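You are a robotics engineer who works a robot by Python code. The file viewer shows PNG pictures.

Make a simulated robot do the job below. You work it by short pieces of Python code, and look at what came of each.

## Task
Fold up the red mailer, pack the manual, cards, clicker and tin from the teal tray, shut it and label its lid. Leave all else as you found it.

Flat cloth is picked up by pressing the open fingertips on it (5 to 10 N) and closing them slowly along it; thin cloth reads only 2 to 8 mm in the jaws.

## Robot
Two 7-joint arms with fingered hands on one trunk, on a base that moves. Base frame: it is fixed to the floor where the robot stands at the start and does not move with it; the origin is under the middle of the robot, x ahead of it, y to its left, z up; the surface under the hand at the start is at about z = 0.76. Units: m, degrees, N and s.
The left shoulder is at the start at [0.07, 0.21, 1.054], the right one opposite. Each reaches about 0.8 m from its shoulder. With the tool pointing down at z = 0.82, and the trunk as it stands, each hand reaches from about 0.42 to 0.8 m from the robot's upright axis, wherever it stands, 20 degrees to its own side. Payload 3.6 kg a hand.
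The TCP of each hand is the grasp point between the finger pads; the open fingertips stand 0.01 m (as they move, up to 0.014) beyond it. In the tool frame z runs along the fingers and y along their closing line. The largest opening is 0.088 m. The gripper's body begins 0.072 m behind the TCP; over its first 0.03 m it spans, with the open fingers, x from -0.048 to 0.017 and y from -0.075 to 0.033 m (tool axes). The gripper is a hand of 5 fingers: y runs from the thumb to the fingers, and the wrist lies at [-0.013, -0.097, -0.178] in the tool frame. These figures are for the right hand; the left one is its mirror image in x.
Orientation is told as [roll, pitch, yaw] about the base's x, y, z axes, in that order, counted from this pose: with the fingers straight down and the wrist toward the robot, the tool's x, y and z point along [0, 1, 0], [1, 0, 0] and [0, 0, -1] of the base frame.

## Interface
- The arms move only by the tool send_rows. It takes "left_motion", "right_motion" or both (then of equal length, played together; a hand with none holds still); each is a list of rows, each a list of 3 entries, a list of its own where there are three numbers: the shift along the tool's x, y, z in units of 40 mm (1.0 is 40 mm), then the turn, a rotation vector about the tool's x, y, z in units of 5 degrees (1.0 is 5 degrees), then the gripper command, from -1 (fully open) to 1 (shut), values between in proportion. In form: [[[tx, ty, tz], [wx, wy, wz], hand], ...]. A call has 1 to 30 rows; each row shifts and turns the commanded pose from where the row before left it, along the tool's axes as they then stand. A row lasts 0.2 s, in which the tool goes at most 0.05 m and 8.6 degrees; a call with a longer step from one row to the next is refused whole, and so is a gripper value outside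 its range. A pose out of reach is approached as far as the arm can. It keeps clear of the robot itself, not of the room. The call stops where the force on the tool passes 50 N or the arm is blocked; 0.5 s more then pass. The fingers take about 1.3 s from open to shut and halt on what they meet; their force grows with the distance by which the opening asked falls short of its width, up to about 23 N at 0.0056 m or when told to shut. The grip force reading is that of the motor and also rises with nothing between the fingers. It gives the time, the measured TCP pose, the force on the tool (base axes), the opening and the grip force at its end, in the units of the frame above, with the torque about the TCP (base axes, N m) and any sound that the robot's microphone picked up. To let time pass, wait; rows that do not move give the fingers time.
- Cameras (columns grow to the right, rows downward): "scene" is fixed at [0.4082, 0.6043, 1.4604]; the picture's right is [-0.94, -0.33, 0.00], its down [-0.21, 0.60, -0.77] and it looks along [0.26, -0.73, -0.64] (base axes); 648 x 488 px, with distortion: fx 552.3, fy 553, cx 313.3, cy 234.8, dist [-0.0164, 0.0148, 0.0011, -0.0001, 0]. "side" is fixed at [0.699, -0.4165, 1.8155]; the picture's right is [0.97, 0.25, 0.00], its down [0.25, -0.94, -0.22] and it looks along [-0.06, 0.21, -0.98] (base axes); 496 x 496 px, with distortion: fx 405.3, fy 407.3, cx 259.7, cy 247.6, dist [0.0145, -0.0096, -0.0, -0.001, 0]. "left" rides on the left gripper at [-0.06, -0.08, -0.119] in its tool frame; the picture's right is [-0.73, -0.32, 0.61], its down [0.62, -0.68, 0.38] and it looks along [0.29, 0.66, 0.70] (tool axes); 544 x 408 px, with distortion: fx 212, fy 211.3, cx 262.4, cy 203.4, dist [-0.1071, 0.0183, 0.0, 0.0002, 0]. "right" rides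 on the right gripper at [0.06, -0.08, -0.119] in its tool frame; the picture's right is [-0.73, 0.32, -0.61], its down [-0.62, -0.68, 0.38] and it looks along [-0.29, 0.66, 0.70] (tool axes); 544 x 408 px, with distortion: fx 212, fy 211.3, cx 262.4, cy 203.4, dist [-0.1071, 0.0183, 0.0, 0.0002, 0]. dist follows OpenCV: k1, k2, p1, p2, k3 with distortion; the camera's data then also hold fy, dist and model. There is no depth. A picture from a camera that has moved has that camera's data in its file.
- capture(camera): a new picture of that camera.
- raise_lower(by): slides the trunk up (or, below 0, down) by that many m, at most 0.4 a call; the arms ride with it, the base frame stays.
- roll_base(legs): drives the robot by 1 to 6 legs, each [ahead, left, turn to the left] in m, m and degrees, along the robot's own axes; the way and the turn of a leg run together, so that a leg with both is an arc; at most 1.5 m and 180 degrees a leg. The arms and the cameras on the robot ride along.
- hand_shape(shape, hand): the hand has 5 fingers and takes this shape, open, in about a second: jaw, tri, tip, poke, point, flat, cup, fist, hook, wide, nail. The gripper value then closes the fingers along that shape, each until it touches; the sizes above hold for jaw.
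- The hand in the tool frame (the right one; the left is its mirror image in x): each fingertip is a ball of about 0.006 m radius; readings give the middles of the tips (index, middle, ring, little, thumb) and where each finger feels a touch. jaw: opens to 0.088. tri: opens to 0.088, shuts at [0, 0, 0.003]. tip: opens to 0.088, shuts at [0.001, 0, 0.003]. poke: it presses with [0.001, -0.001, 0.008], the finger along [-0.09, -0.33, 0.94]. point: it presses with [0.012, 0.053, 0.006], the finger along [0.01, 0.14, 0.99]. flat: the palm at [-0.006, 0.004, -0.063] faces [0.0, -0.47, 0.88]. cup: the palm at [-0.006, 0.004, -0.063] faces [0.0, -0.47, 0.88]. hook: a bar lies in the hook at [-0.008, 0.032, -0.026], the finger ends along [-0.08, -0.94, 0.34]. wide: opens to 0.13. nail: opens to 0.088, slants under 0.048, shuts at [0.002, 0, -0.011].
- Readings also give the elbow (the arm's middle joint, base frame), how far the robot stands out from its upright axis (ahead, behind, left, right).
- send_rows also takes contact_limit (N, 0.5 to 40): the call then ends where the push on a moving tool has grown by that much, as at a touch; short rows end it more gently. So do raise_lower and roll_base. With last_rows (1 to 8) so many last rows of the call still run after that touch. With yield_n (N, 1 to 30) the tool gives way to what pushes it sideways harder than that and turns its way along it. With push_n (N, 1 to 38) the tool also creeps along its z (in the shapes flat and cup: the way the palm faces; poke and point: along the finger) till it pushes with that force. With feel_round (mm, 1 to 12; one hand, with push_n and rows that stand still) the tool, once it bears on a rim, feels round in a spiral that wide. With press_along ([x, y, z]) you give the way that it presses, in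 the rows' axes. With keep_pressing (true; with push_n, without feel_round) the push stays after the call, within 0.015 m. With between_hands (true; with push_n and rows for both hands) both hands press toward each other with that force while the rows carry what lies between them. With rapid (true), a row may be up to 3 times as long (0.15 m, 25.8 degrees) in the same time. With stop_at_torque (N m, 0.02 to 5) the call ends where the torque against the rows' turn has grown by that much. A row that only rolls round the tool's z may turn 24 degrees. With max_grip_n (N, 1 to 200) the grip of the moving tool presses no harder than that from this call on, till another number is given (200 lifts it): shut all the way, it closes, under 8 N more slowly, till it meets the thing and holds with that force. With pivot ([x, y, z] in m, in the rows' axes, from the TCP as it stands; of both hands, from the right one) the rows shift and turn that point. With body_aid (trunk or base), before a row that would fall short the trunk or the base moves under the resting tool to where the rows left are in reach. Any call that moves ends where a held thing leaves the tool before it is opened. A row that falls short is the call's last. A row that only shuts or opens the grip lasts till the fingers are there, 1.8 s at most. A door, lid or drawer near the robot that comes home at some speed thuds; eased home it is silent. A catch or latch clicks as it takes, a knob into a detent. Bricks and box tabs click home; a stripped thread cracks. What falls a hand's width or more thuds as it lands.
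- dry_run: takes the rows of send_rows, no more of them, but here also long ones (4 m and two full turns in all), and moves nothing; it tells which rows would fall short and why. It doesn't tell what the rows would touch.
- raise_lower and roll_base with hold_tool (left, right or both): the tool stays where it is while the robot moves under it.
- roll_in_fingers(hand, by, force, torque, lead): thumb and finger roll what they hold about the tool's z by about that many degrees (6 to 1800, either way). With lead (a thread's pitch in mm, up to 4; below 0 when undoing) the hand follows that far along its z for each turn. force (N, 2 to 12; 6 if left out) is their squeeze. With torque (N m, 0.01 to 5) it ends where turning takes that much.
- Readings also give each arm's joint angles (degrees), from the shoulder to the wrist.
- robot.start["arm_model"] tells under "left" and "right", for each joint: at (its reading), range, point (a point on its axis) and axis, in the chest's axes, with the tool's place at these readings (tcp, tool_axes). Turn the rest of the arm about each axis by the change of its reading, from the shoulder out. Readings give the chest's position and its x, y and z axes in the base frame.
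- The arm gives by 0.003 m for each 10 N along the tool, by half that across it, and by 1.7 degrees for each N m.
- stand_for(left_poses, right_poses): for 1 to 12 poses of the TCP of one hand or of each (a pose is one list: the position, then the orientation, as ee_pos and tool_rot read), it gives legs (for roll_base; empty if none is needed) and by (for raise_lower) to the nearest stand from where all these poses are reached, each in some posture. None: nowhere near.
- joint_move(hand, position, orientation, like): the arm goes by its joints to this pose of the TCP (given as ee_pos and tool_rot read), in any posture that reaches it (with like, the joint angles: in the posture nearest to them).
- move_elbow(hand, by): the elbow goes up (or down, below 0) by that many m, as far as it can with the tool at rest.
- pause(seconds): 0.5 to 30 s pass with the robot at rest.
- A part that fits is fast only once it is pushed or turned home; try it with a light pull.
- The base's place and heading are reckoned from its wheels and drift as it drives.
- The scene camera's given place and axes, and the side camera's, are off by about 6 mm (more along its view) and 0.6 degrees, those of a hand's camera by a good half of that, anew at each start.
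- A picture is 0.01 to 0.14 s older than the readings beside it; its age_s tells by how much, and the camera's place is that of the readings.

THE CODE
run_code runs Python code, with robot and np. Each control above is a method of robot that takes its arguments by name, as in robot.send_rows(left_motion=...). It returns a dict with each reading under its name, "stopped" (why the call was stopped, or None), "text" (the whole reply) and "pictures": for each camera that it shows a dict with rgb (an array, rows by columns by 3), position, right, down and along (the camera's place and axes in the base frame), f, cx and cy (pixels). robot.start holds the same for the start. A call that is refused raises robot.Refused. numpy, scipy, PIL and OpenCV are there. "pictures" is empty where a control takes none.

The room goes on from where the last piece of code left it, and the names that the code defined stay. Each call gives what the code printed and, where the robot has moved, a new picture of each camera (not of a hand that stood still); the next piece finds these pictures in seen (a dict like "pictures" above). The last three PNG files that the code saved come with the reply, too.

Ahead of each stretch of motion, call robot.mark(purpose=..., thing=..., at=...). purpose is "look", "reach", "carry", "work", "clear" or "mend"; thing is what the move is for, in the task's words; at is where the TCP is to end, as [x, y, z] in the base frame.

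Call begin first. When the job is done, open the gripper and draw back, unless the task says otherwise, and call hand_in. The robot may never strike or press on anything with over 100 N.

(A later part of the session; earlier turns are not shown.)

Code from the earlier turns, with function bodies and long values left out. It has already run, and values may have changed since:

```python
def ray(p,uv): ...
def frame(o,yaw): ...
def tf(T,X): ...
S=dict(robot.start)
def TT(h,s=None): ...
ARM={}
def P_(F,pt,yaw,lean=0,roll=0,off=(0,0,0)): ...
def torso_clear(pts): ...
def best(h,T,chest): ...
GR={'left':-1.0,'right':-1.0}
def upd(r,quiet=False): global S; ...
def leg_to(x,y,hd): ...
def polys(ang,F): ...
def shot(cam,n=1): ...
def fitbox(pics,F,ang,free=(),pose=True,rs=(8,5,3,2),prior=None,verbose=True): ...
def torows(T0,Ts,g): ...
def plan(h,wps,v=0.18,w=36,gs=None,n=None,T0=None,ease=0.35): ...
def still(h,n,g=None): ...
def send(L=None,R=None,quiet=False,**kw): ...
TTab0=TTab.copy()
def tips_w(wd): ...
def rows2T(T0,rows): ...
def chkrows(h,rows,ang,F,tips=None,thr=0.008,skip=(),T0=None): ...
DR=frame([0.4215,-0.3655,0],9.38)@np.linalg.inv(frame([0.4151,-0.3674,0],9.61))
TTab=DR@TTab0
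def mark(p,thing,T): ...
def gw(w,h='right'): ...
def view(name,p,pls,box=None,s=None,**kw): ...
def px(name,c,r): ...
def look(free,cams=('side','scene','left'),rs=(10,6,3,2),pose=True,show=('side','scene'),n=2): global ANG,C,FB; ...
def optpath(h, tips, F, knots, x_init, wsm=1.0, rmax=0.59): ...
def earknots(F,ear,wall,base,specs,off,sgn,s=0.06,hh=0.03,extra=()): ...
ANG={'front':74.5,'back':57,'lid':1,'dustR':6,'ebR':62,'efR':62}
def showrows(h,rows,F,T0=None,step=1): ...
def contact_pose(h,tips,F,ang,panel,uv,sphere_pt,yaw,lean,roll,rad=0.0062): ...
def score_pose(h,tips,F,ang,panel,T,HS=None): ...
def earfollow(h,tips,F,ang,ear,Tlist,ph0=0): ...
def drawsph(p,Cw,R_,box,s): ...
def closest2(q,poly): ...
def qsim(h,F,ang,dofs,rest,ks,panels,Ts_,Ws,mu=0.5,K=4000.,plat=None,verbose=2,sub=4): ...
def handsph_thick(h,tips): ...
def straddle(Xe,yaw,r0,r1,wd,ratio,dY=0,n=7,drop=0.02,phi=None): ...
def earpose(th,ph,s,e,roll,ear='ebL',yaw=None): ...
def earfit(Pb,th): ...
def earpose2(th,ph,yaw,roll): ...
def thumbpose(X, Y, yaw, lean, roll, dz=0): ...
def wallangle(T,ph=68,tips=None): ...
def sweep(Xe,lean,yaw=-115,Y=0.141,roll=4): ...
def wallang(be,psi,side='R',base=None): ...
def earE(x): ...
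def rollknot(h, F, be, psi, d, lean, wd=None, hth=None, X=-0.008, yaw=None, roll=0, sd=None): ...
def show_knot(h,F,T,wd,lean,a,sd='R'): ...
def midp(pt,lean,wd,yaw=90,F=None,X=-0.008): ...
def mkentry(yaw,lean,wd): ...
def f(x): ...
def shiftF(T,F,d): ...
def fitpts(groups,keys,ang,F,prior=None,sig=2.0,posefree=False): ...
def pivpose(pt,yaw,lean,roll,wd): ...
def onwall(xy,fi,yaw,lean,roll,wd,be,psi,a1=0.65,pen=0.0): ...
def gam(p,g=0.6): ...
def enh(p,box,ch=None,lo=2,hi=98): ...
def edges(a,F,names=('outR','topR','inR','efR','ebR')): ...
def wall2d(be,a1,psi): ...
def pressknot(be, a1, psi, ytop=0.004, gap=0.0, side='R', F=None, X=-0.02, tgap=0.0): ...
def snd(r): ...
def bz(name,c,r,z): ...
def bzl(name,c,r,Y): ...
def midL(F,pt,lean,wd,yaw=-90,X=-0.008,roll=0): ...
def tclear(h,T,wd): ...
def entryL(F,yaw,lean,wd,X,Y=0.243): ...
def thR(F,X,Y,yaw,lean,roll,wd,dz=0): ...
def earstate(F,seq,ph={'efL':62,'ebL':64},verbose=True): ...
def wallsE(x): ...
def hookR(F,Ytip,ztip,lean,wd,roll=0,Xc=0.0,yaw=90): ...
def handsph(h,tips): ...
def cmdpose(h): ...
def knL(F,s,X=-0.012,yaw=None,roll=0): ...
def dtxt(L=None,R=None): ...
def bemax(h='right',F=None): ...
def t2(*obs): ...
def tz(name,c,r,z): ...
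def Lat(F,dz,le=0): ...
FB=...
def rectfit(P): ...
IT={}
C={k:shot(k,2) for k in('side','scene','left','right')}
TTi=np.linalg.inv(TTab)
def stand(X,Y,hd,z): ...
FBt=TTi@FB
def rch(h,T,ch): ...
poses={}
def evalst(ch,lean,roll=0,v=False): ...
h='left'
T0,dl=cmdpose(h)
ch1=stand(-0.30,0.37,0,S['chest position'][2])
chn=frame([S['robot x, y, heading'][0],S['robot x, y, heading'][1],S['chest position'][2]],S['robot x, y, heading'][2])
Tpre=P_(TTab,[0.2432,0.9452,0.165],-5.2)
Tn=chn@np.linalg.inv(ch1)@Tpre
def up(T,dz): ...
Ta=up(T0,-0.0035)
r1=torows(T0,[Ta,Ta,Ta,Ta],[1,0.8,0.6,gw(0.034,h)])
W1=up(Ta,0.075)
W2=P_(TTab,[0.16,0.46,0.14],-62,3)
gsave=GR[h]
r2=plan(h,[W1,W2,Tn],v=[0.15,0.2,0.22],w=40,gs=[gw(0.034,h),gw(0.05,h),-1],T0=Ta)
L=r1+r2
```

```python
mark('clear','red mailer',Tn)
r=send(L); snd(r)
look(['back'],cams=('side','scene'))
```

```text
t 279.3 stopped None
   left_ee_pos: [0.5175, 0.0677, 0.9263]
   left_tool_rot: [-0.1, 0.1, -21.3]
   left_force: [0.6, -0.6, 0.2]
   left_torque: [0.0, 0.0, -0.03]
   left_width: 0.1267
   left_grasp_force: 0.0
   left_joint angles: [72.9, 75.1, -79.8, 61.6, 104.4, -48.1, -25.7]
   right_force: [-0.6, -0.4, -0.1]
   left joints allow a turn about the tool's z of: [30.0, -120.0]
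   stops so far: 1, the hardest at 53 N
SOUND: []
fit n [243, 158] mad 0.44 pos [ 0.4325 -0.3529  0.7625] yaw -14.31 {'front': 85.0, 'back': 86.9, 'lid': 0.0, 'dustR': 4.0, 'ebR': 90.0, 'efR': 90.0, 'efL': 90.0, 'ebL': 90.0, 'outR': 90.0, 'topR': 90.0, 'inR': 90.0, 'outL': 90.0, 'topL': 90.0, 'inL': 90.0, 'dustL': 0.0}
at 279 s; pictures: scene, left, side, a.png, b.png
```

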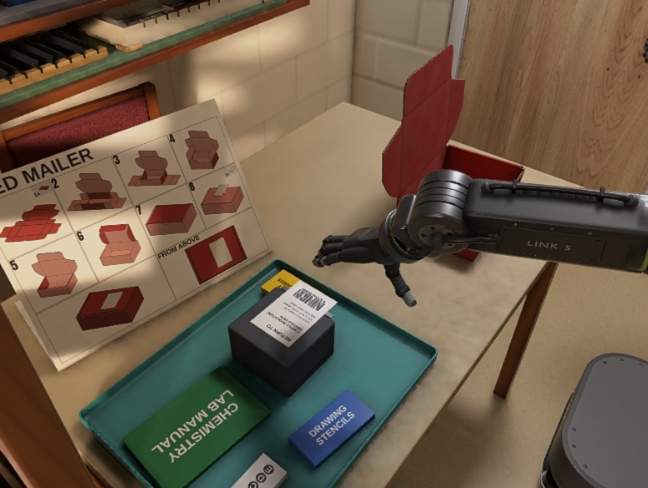

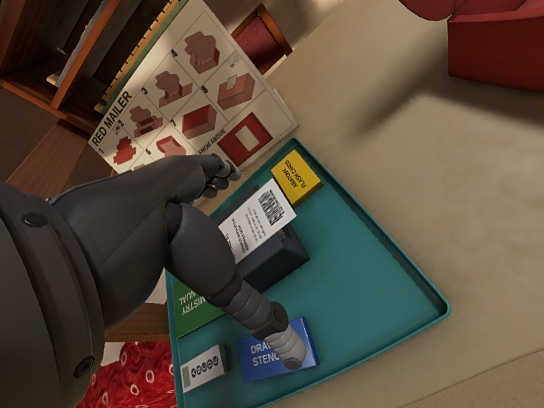

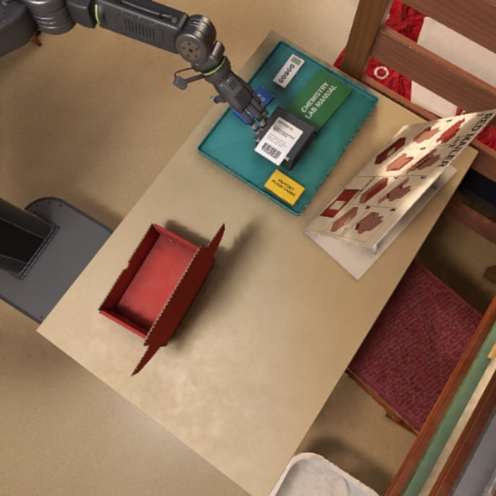

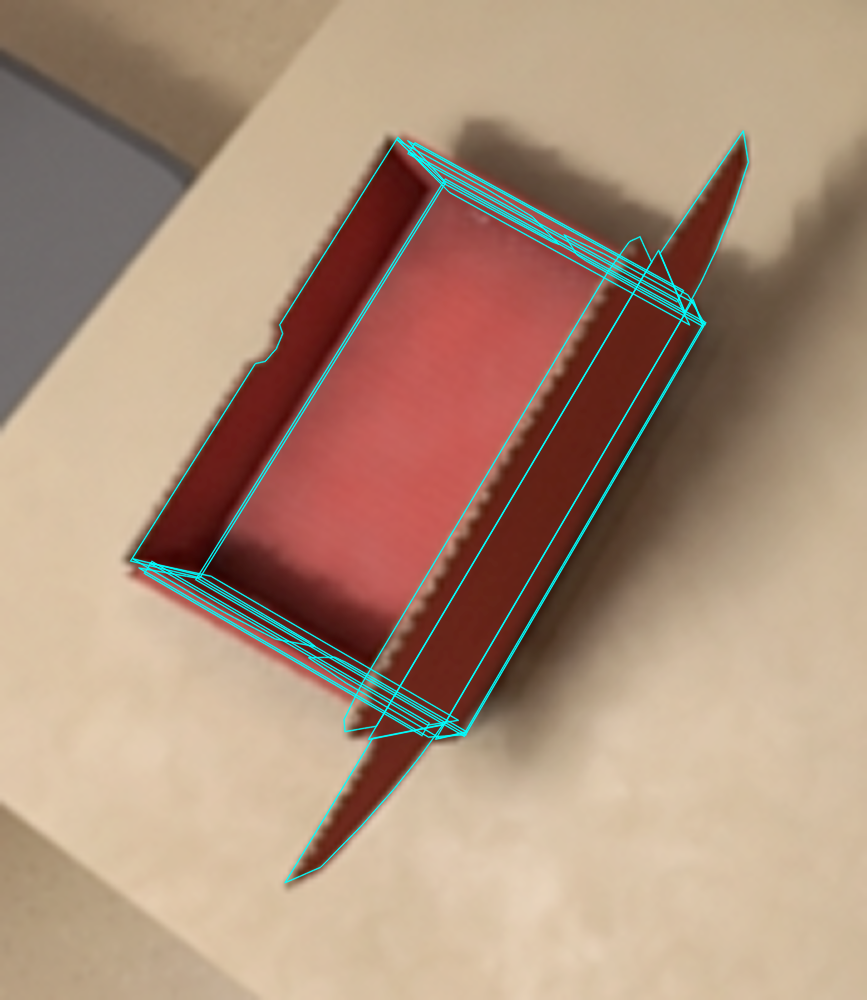

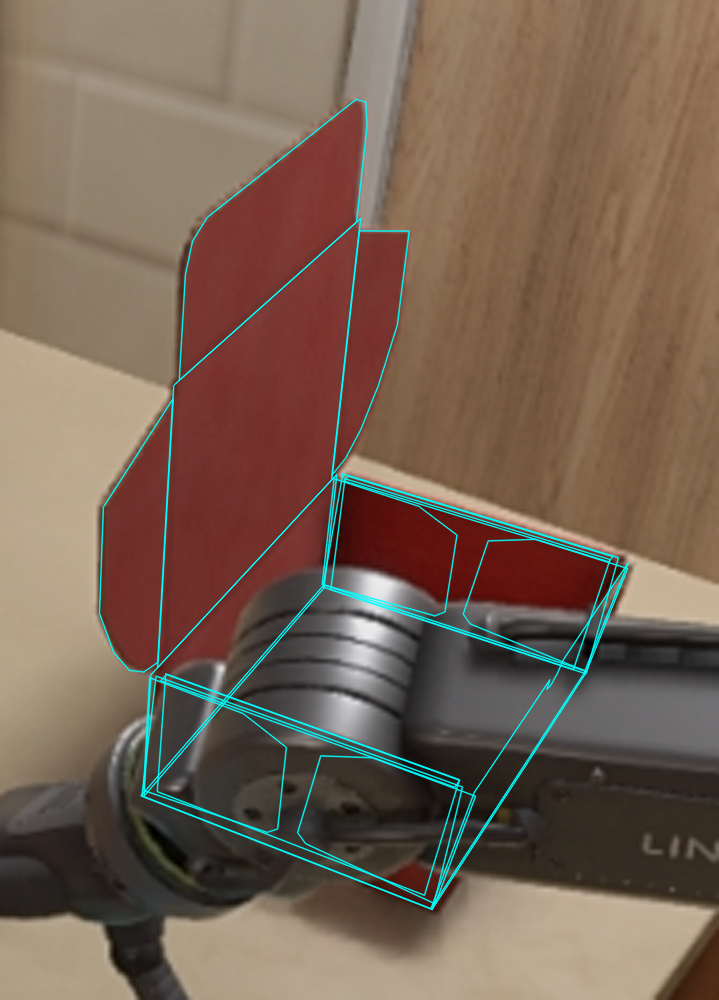

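```python
Cpre=C
def itpoly(k,z=None):
    c,y,sx,sy,zt=IT[k]; F=TTab@frame([c[0],c[1],zt if z is None else z],y)
    return tf(F,np.array([[-sx/2,-sy/2,0],[sx/2,-sy/2,0],[sx/2,sy/2,0],[-sx/2,sy/2,0]]))
def itpolys(): return [itpoly(k) for k in IT]
view('a',C['left'],itpolys(),box=(150,130,400,408))
tg=stand(-0.30,0.37,0,0); hd=np.degrees(np.arctan2(tg[1,0],tg[0,0]))
leg=leg_to(tg[0,3],tg[1,3],hd); print(leg)
mark('reach','manual',Tpre)
r=robot.roll_base(legs=[leg]); upd(r)
C={k:shot(k,2) for k in('side','scene','left','right')}
view('b',C['left'],itpolys(),box=(0,0,544,408))
```

```text
[0.07519598305248126, 0.2771333724038945, -3.580000000000002]
t: 281.8
left_ee_pos: [0.6987, 0.2599, 0.9245]
left_tool_rot: [-0.1, 0.2, -25.2]
left_force: [0.4, 0.3, -0.2]
left_torque: [-0.01, 0.03, 0.03]
left_width: 0.1291
left_grasp_force: 0.1
left_joint angles: [72.9, 75.1, -79.8, 61.6, 104.4, -48.1, -25.7]
left_elbow: [0.3263, 0.3164, 1.1416]
right_ee_pos: [0.1895, -0.5469, 0.9686]
right_tool_rot: [-0.4, -10.1, 25.3]
right_force: [-0.1, -0.8, -0.3]
right_torque: [0.0, 0.04, -0.01]
right_width: 0.0291
right_grasp_force: 0.1
right_joint angles: [68.4, 113.7, -83.6, 128.3, 125.5, -36.9, -52.7]
right_elbow: [-0.1981, -0.558, 1.2082]
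robot x, y, heading: [-0.0069, -0.0903, -19.9]
stops so far: 1, the hardest at 53 N
at 282 s; pictures: scene, right, left, side, a.png, b.png
```

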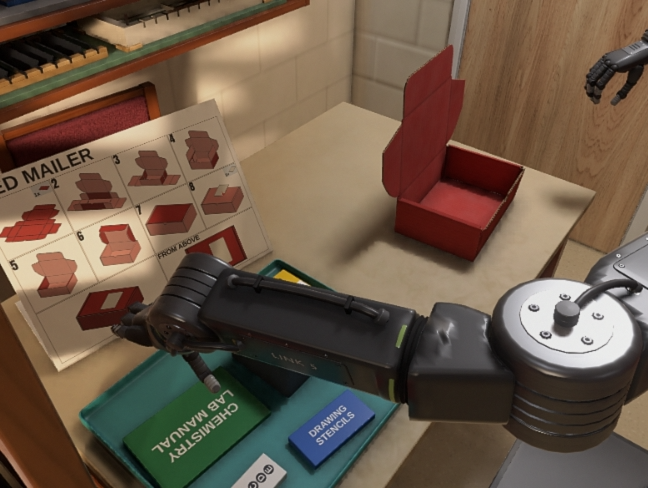

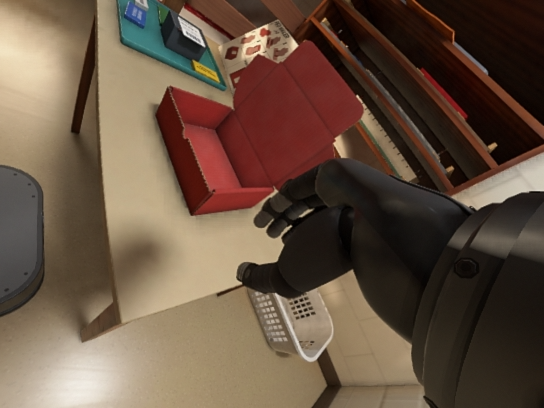

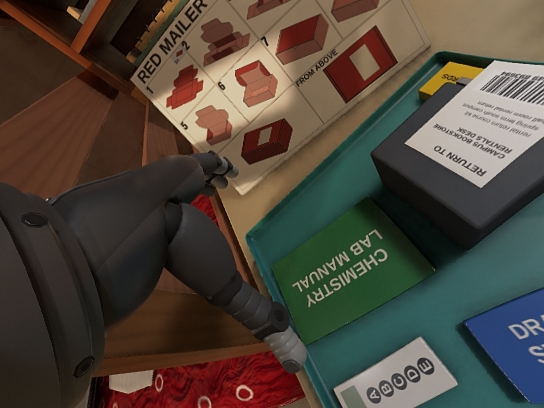

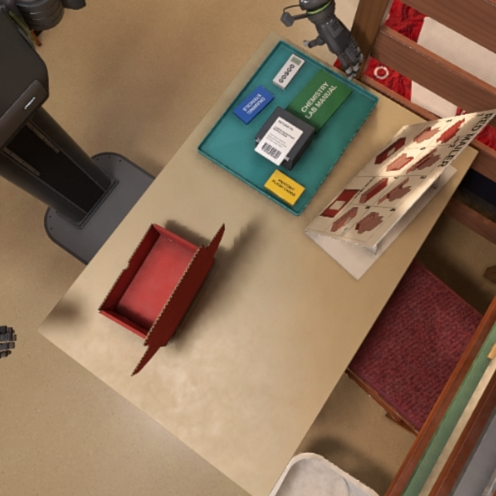

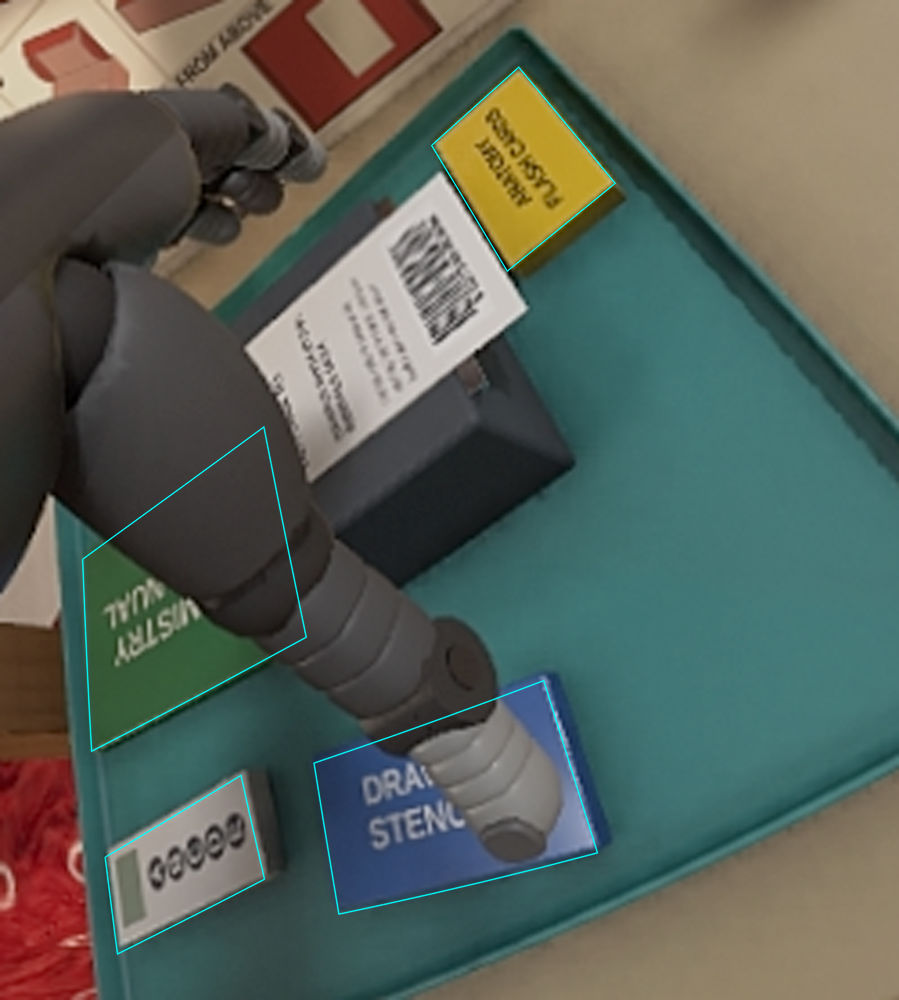

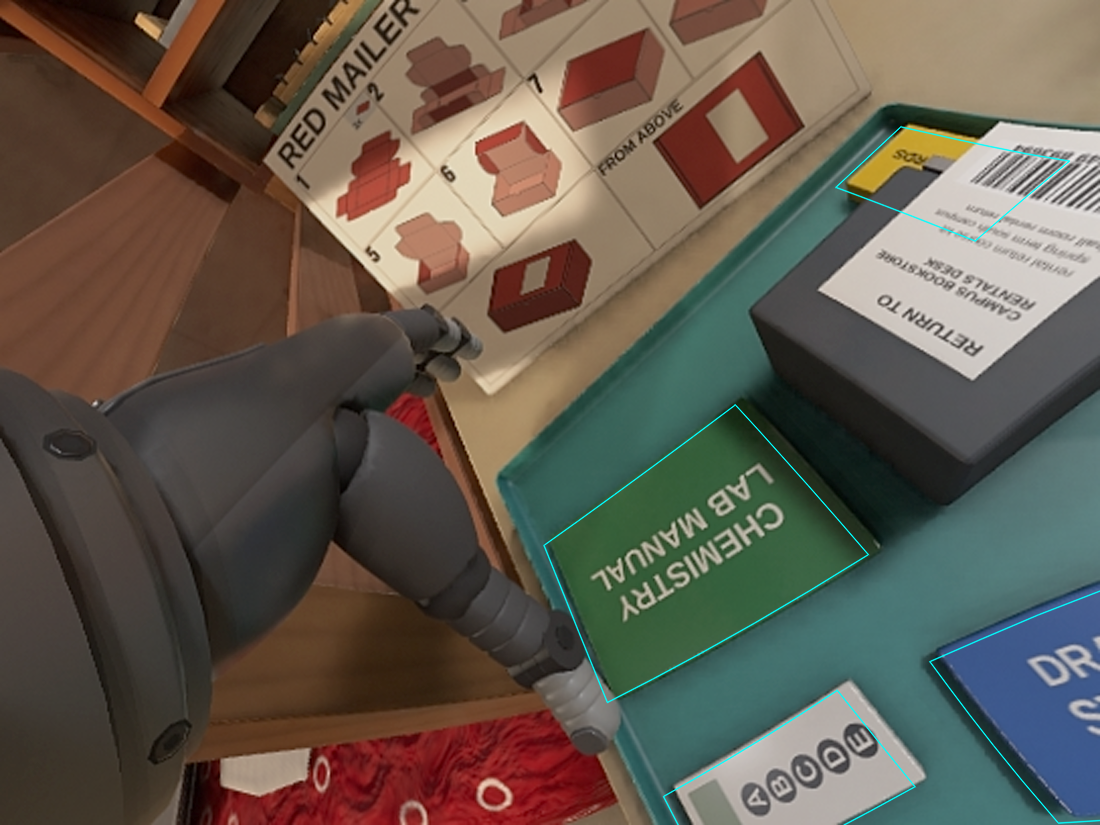

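```python
view('a',C['left'],itpolys(),box=(260,185,470,408))
view('b',C['left'],itpolys(),box=(360,40,544,260))
F2,A2=fitbox([C['right']],FB,ANG,free=[],rs=(6,4,3,2))
view('c',C['right'],polys(A2,F2))
print((TTi@F2)[:3,3],(TTi@FB)[:3,3])
```

```text
fit n [236] mad 0.31 pos [ 0.4249 -0.3599  0.7625] yaw -14.23 {'front': 85.0, 'back': 86.9, 'lid': 0.0, 'dustR': 4.0, 'ebR': 90.0, 'efR': 90.0, 'efL': 90.0, 'ebL': 90.0, 'outR': 90.0, 'topR': 90.0, 'inR': 90.0, 'outL': 90.0, 'topL': 90.0, 'inL': 90.0, 'dustL': 0.0}
[0.1969 0.2635 0.002 ] [0.2017 0.2726 0.002 ]
at 282 s; pictures: a.png, b.png, c.png
```

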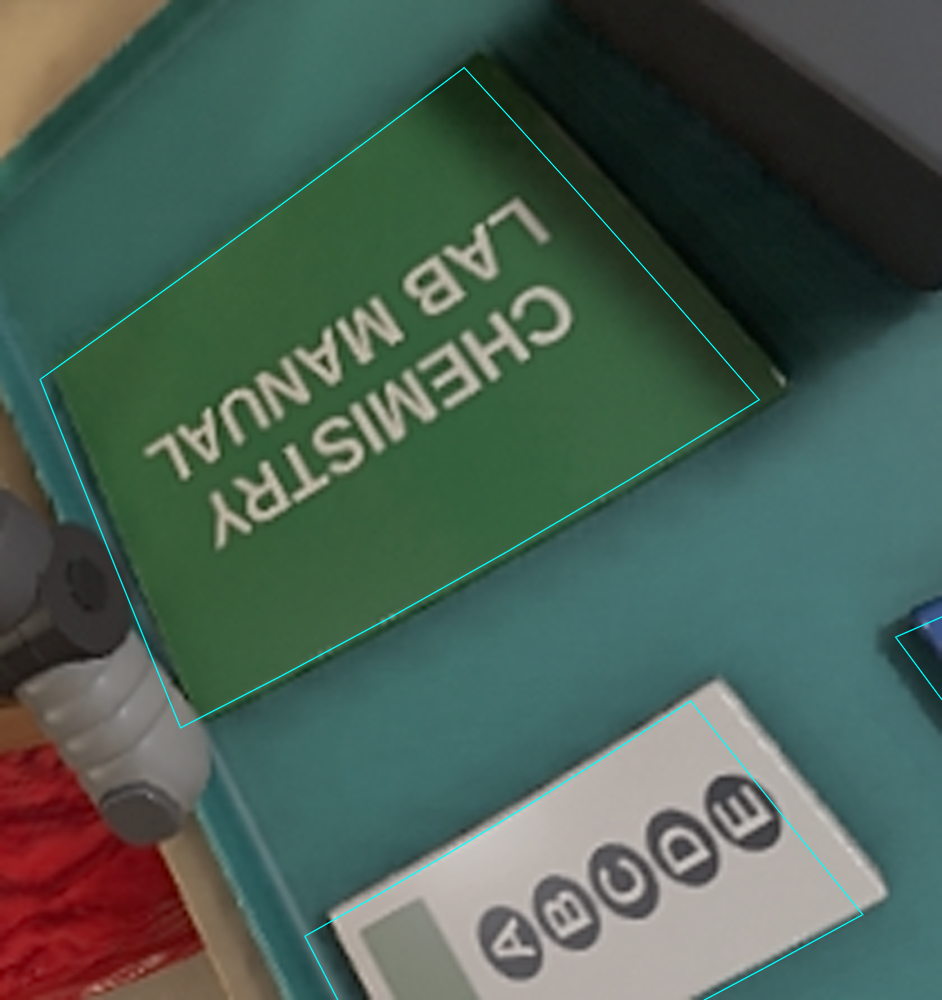

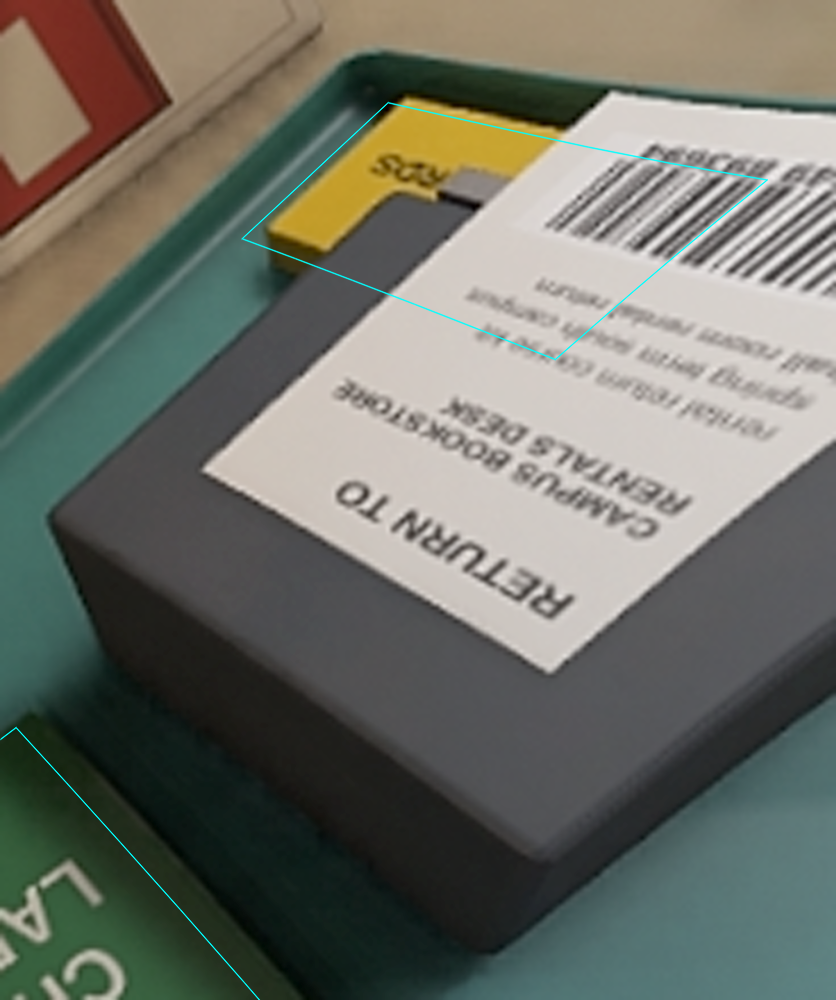

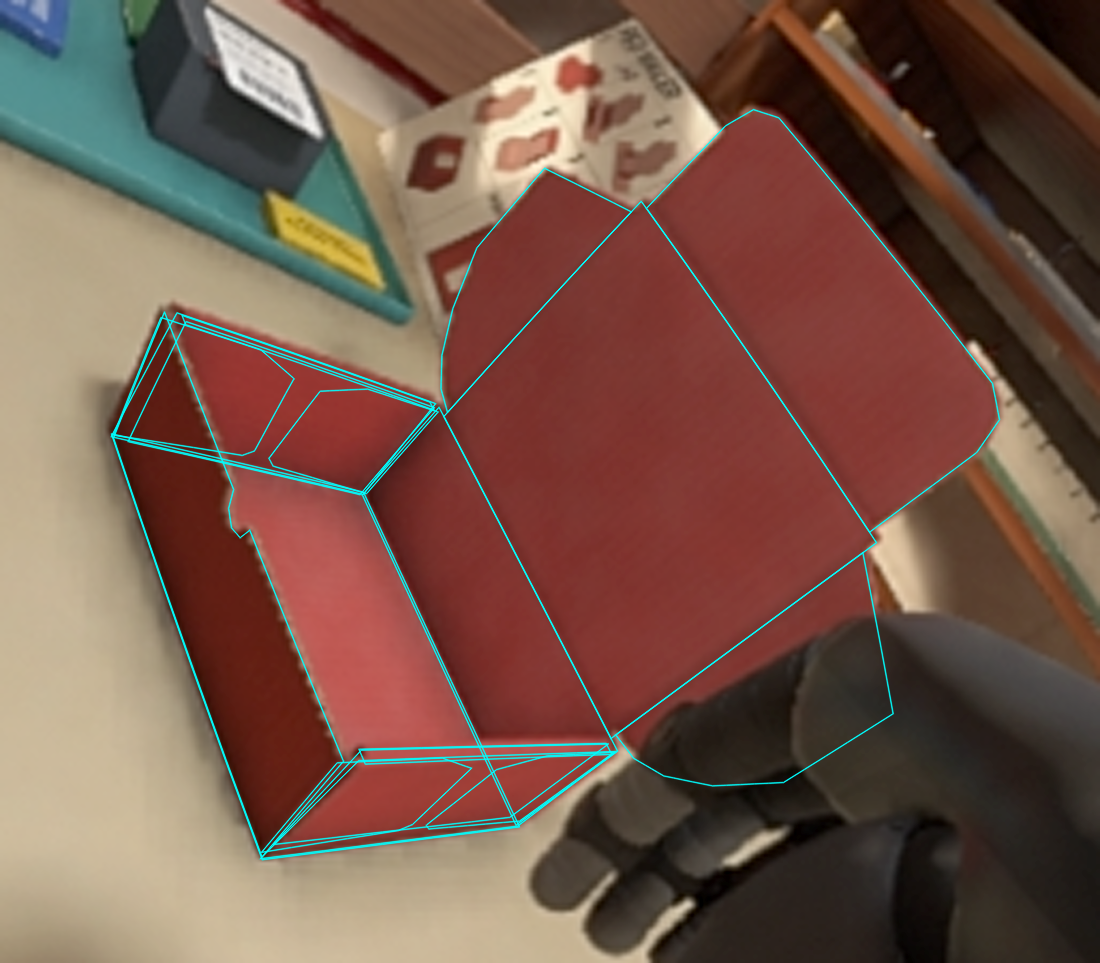

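```python
obs=[('a',482,52,'manual'),('a',783,383,'manual'),('a',198,716,'manual'),('a',58,376,'manual'),('a',720,680,'clicker'),('a',885,891,'clicker'),('a',330,916,'clicker'),('b',405,97,'cards'),('b',268,230,'cards')]
Pm=[];Qm=[]
for v,c,r_,k in obs:
    q=tz(v,c,r_,IT[k][4]); P=tf(TTi,itpoly(k)); p=P[np.argmin(np.linalg.norm(P-q,axis=1))]; print(k,q,((q-p)*1000).round(1)); Pm.append(p[:2]);Qm.append(q[:2])
print(rectfit([tz('a',783,383,0.015),tz('a',482,52,0.015),tz('a',58,376,0.015),tz('a',198,716,0.015)]))
Cman=C
p=C['left']
view('c',p,[itpoly('manual')],box=(310,15,410,115),s=10)
```

```text
manual [0.2903 0.8508 0.015 ] [-0.2 -6.5 -0. ]
manual [0.1804 0.8611 0.015 ] [-0.4 -6.2 -0. ]
manual [0.1958 1.0266 0.015 ] [-0.1 -6.5 -0. ]
manual [0.302  1.0165 0.015 ] [-3.6 -6.6 -0. ]
clicker [0.143  0.9134 0.019 ] [ 0.1 -7.5 -0. ]
clicker [0.1029 0.9147 0.019 ] [ 1.3 -5.9 -0. ]
clicker [0.1434 1.0176 0.019 ] [ 1.  -8.4 -0. ]
cards [0.3522 0.6367 0.02  ] [-3.2 -3.1 -0. ]
cards [0.3522 0.6934 0.02  ] [-4.7 -5.5 -0. ]
(array([0.2421, 0.9388]), np.float64(-5.0), np.float64(0.1085), np.float64(0.1662))
at 282 s; pictures: c.png
```

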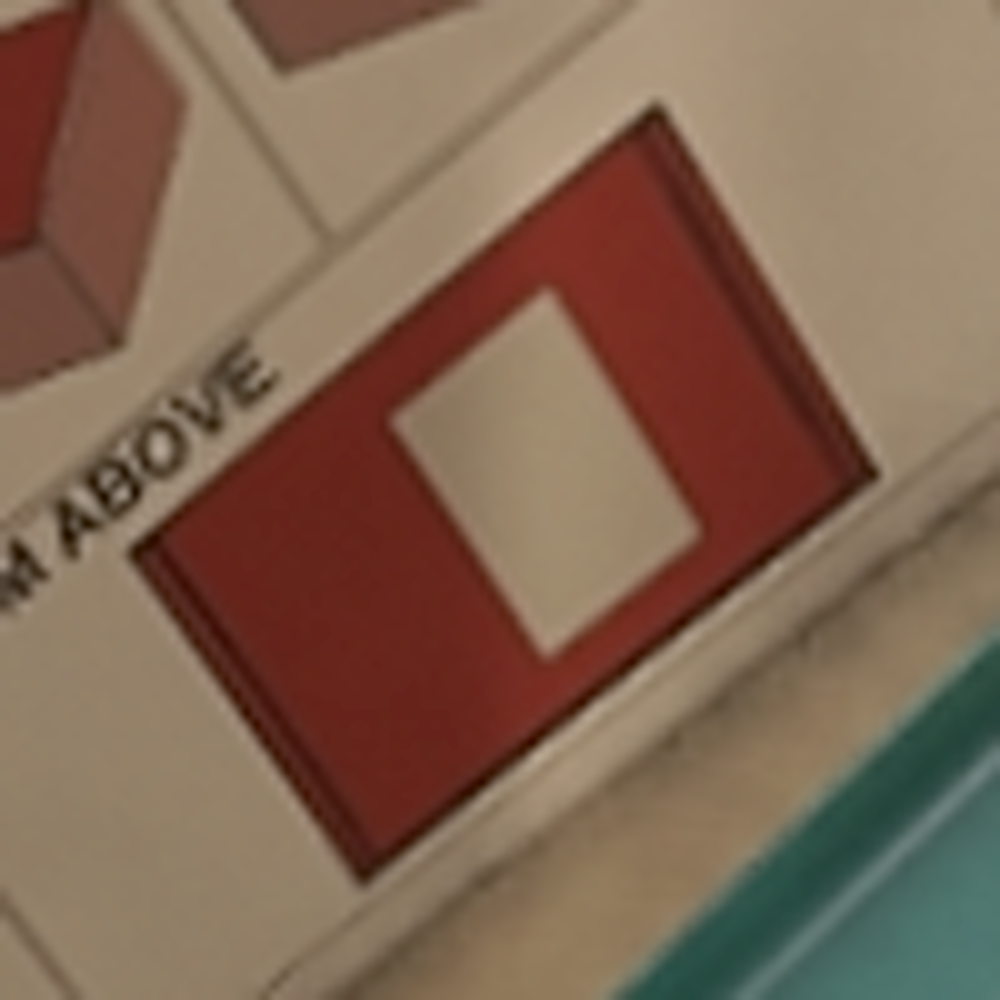

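```python
import cv2
def und(name,pts):
    out=[]
    for c,r_ in pts:
        p,uv=px(name,c,r_); d=ray(p,uv)[0]; out.append([d@p['right']/(d@p['along']),d@p['down']/(d@p['along'])])
    return np.array(out,np.float32)
Hm=cv2.getPerspectiveTransform(und('c',[(127,551),(659,100),(881,474),(363,888)]),np.array([[0.0835,0.124],[0.0835,-0.124],[-0.0835,-0.124],[-0.0835,0.124]],np.float32))
LB=cv2.perspectiveTransform(und('c',[(387,415),(550,285),(706,534),(549,664)])[None],Hm)[0]; print(LB.round(4),LB.mean(0).round(4))
# drift in table frame
D=frame([0.2017-0.0035,0.2726-0.008,0],-0.25)@frame([-0.2017,-0.2726,0],0)
Dw=TTab@D@TTi
DR=Dw@DR; TTab=DR@TTab0; TTi=np.linalg.inv(TTab); FB=Dw@FB
for v,c,r_,k in obs:
    pass
C={k:shot(k,2) for k in('side','scene','left','right')}
view('a',C['left'],itpolys(),box=(260,40,544,408))
look(['back','front','outL','outR'],cams=('side','scene','right'),show=())
view('b',C['right'],polys(ANG,FB)); view('c',C['scene'],polys(ANG,FB))
```

```text
[[ 0.0583  0.0177]
 [ 0.0564 -0.0569]
 [-0.0582 -0.0572]
 [-0.0594  0.018 ]] [-0.0008 -0.0196]
fit n [245, 296, 260] mad 0.47 pos [ 0.4248 -0.3591  0.7625] yaw -14.45 {'front': 85.8, 'back': 86.5, 'lid': 0.0, 'dustR': 4.0, 'ebR': 90.0, 'efR': 90.0, 'efL': 90.0, 'ebL': 90.0, 'outR': 87.2, 'topR': 90.0, 'inR': 90.0, 'outL': 86.2, 'topL': 90.0, 'inL': 90.0, 'dustL': 0.0}
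at 282 s; pictures: a.png, b.png, c.png
```

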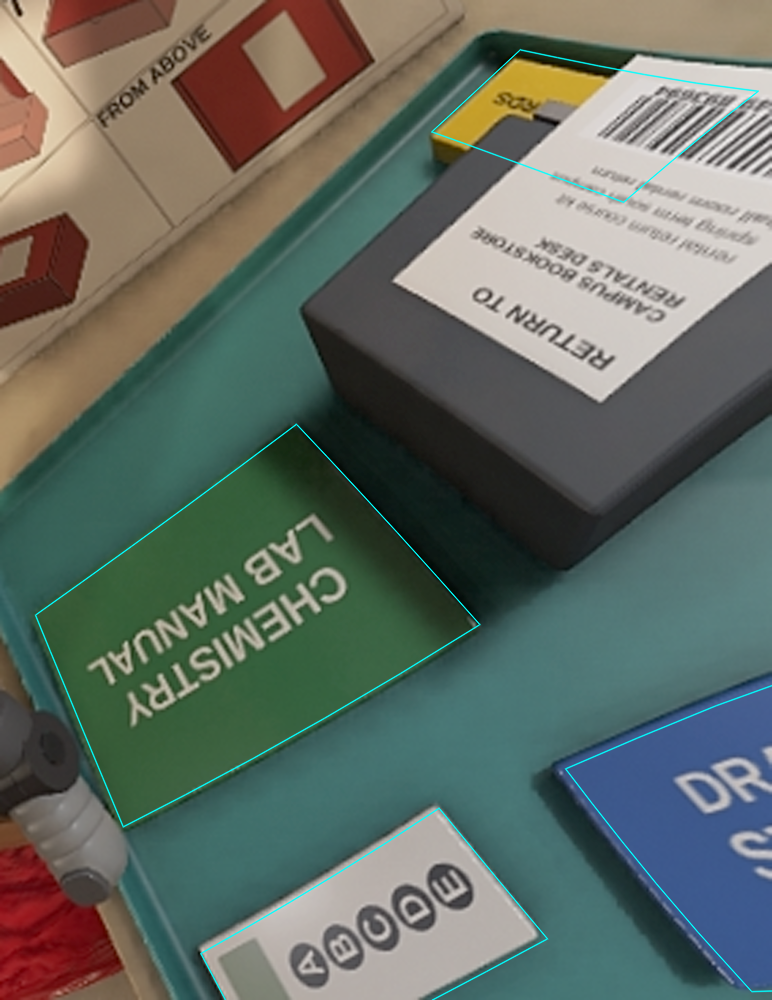

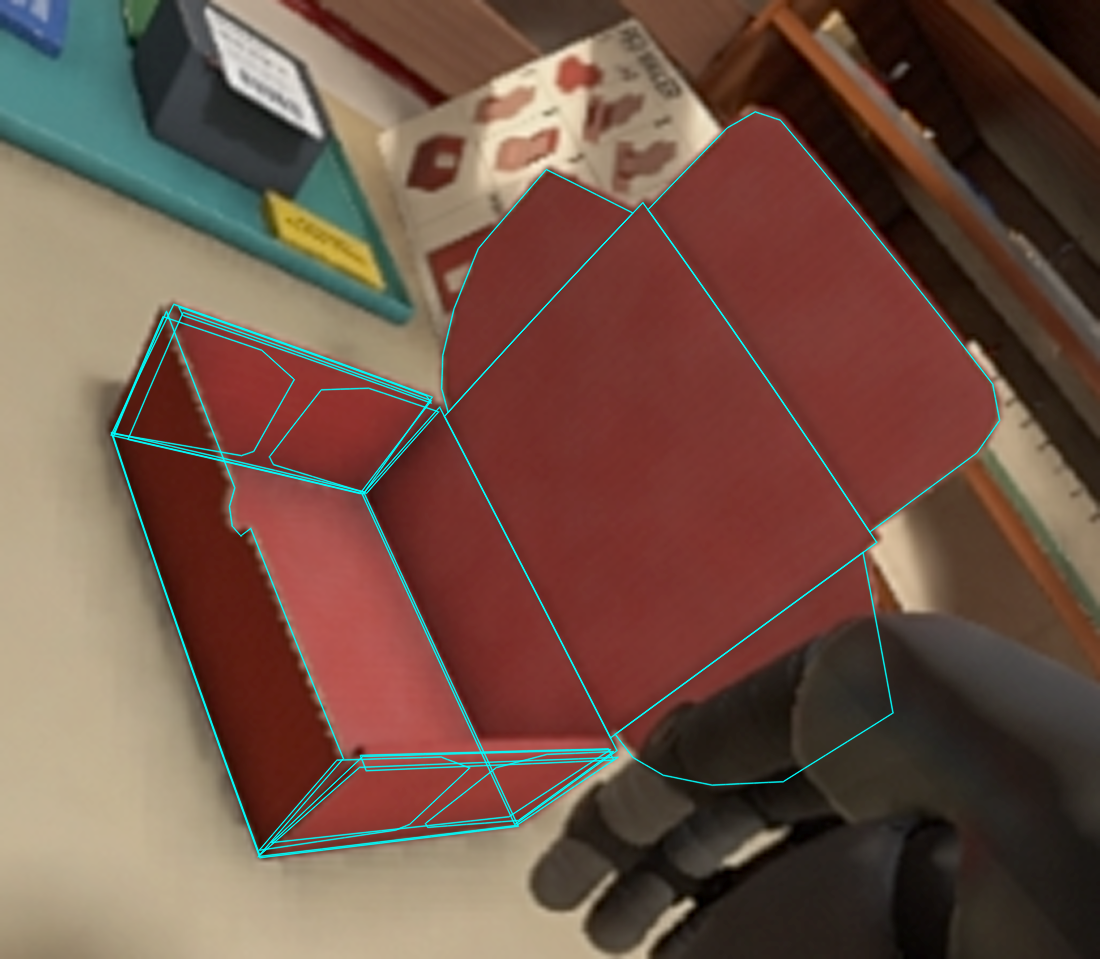

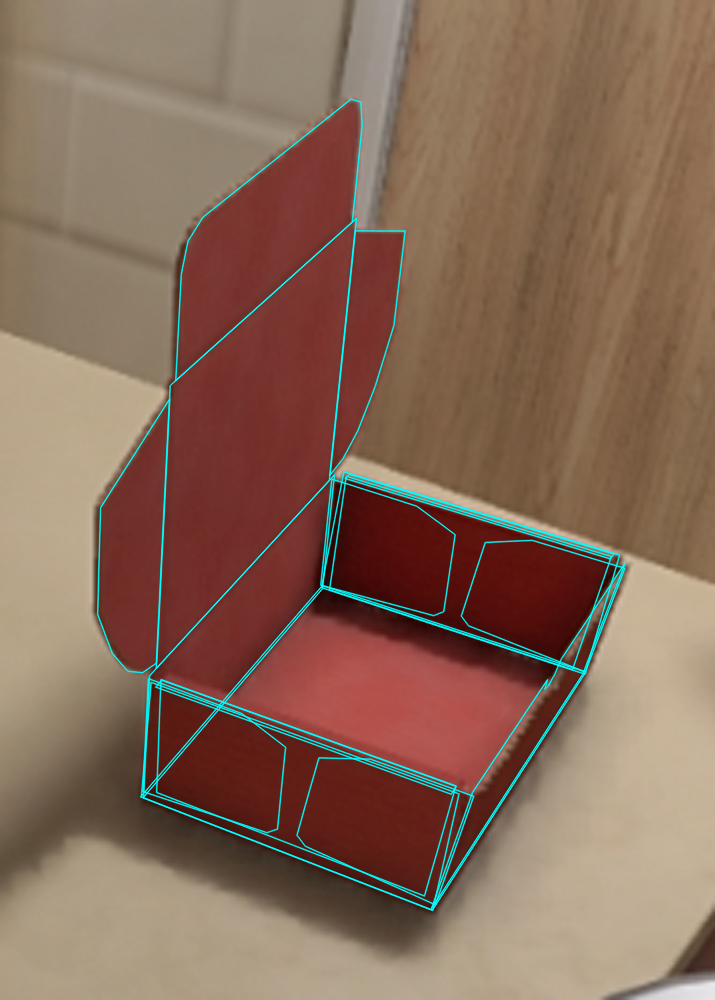

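```python
ANG['outL']=ANG['outR']=90
Tg=P_(TTab,[0.2432,0.9435,0.0055],-5.0)
mark('reach','manual',Tg)
r=robot.raise_lower(by=-0.08); upd(r,True); print(S['left_ee_pos'],S['chest position'],r['stopped'],S['left_fingertips'])
h='left'
L=plan(h,[up(Tg,0.03),Tg],v=[0.14,0.08],gs=[-1,-1]); print(len(L),dtxt(L))
C['left']=shot('left',2); view('a',C['left'],itpolys(),box=(200,100,544,408))
```

```text
[0.6983, 0.2603, 0.8458] [-0.0067, -0.0947, 1.0919] None [[-0.0051, 0.0706, -0.0121], [0.0093, 0.0712, -0.0117], [0.023, 0.0705, -0.0141], [0.0397, 0.0661, -0.033], [0.0004, -0.0717, -0.0135]]
6 every row is in reach
at 284 s; pictures: scene, right, left, side, a.png
```

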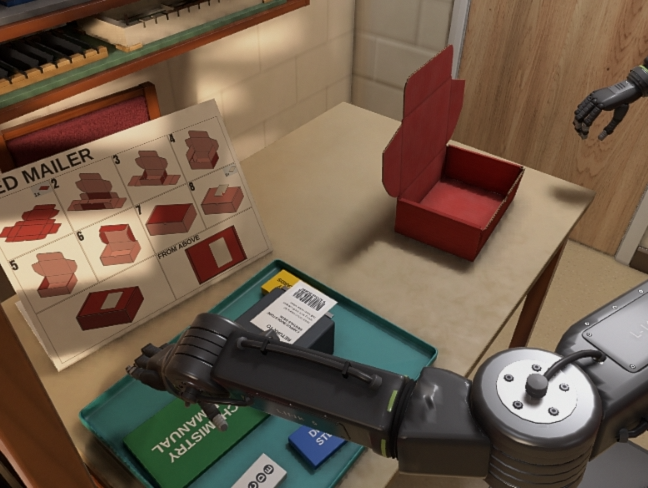

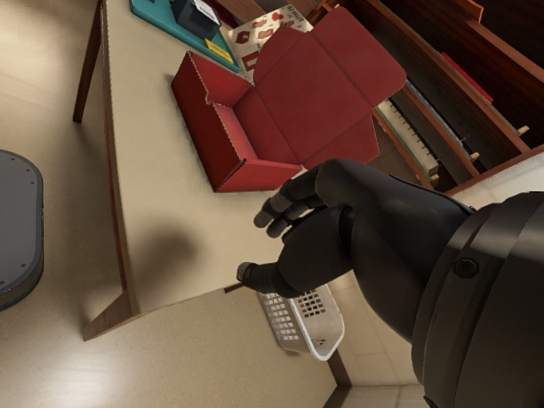

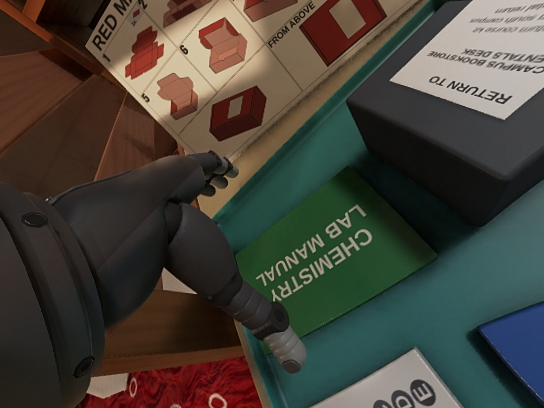

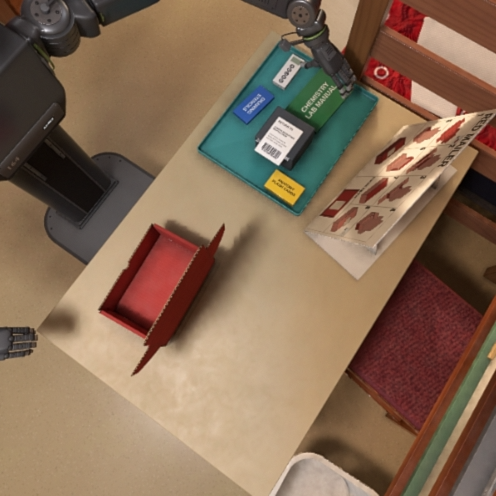

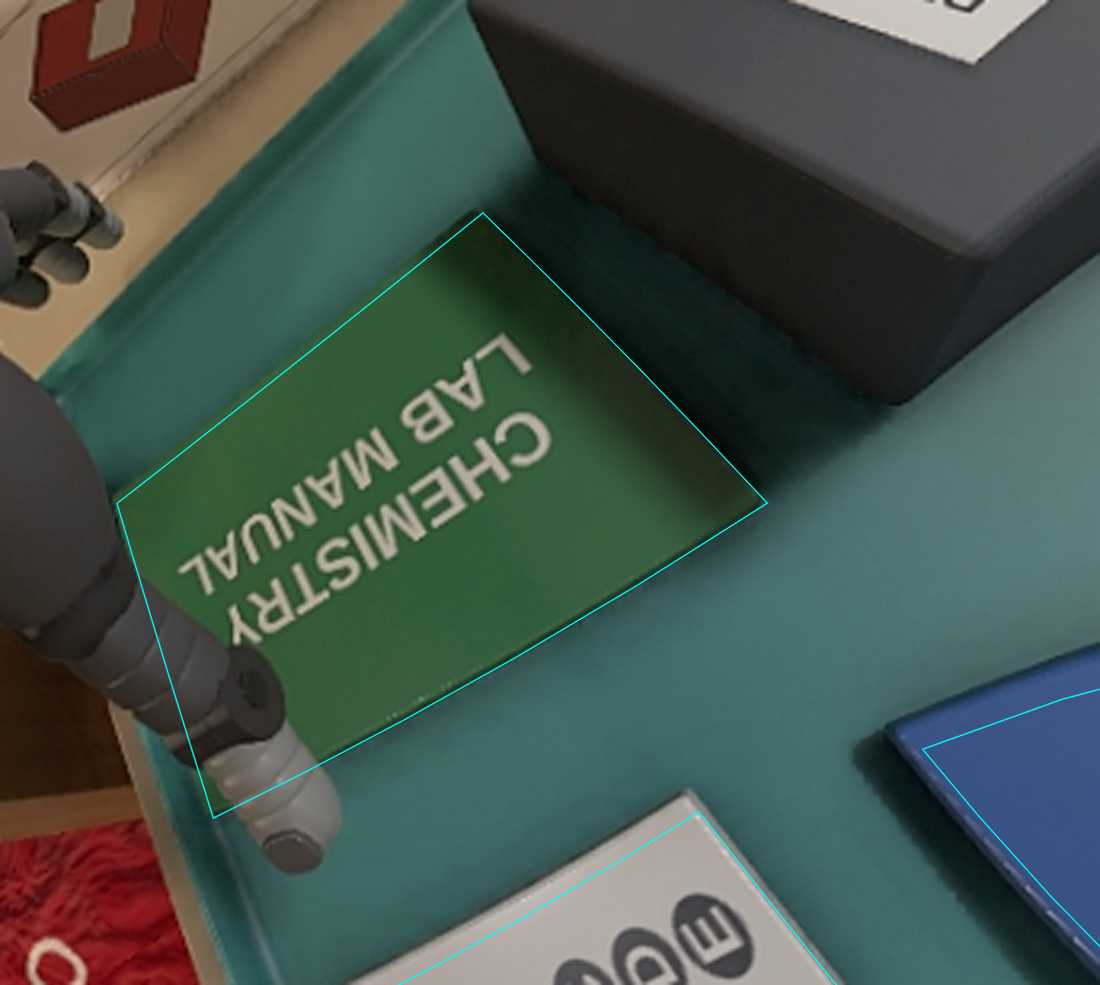

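```python
Tg=P_(TTab,[0.244,0.9435,0.0055],-5.0)
L=plan(h,[up(Tg,0.03),Tg],v=[0.14,0.08],gs=[-1,-1])+still(h,1,-1)+still(h,1,gw(0.09,h))
r=send(L); snd(r); print(S['left_fingertips'],S.get('left_touch'))
print(tf(TTi@TT(h),np.array(S['left_fingertips'])).round(4))
```

```text
t 286.6 stopped None
   left_ee_pos: [0.6964, 0.2561, 0.7681]
   left_tool_rot: [0.0, 0.1, -25.2]
   left_force: [-0.7, 0.1, 5.3]
   left_mean force: [0.25, -0.13, 2.19]
   left_torque: [-0.04, 0.07, -0.03]
   left_width: 0.1079
   left_grasp_force: 22.8
   left_touch: [[-0.0048, 0.0573, -0.0061], [0.0091, 0.0572, -0.0027], [0.0235, 0.057, -0.0064], -, [0.0002, -0.0575, -0.0055]]
   left_joint angles: [61.0, 70.2, -77.4, 55.7, 110.3, -39.0, -32.5]
   right_force: [-0.5, 0.1, 0.3]
   left joints allow a turn about the tool's z of: [20.0, -10.0]
   stops so far: 1, the hardest at 53 N
SOUND: []
[[-0.0056, 0.0592, -0.0043], [0.0093, 0.0608, -0.0017], [0.0226, 0.0607, -0.0059], [0.0356, 0.0511, -0.018], [0.0002, -0.0617, -0.0051]] [[-0.0048, 0.0573, -0.0061], [0.0091, 0.0572, -0.0027], [0.0235, 0.057, -0.0064], None, [0.0002, -0.0575, -0.0055]]
[[0.3018 0.9325 0.0118]
 [0.3047 0.9472 0.0092]
 [0.3058 0.9604 0.0134]
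 [0.2974 0.9742 0.0255]
 [0.1819 0.9489 0.0128]]
at 287 s; pictures: scene, left, side
```

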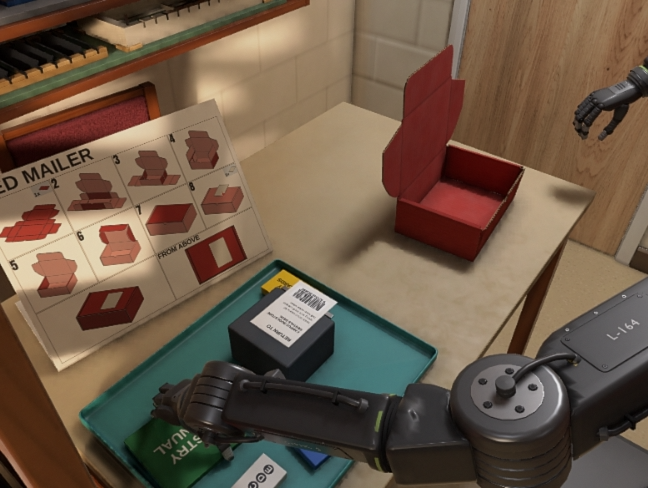

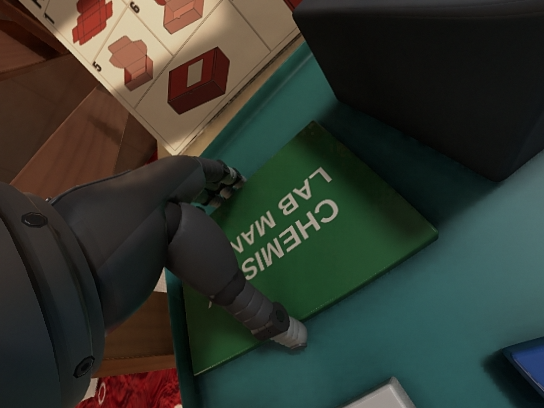

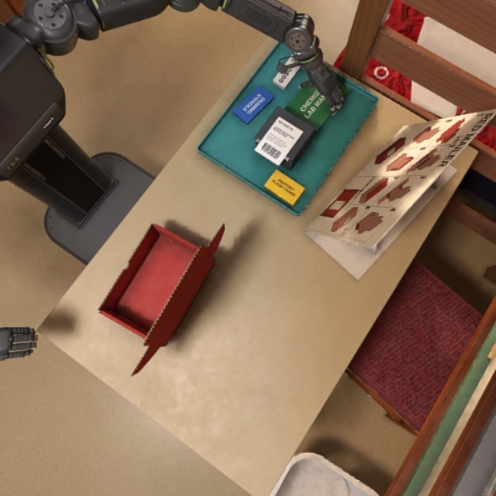

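```python
T0=TT(h)
Tab=P_(FB,[-0.004,0,0.105],0)
wps=[up(T0,0.05),P_(TTab,[0.232,0.93,0.118],-5),P_(TTab,[0.19,0.72,0.135],-1),P_(FB,[-0.018,0.13,0.125],0),Tab]
L=plan(h,wps,v=[0.10,0.15,0.22,0.22,0.18],T0=T0); print(len(L),dtxt(L))
chkrows(h,L,ANG,FB,tips=np.array(S['left_fingertips']),thr=0.012)
Tp=P_(FB,[0.002,0,0.0046],0)
L2=plan(h,[Tp],v=0.1,T0=Tab)
print(dtxt(L+L2)); chkrows(h,L2,ANG,FB,tips=tips_w(0.12),thr=0.01,T0=Tab,skip=('base',))
for T in rows2T(T0,L): print((TTi@T)[:3,3].round(3),end=' ')
```

```text
25 every row is in reach
  chk left 0 {'table': ('middle', 7)}
Traceback (most recent call last):
  File "code204", line 8, in <module>
    print(dtxt(L+L2)); chkrows(h,L2,ANG,FB,tips=tips_w(0.12),thr=0.01,T0=Tab,skip=('base',))
          ~~~~^^^^^^
  File "code163", line 3, in dtxt
    return robot.dry_run(**mk(L,R))['text'].split('\n')[0][:230]
           ~~~~~~~~~~~~~^^^^^^^^^^^
Refused: the rows must be a list of 1 to 30 entries
at 287 s; pictures: scene, side
```

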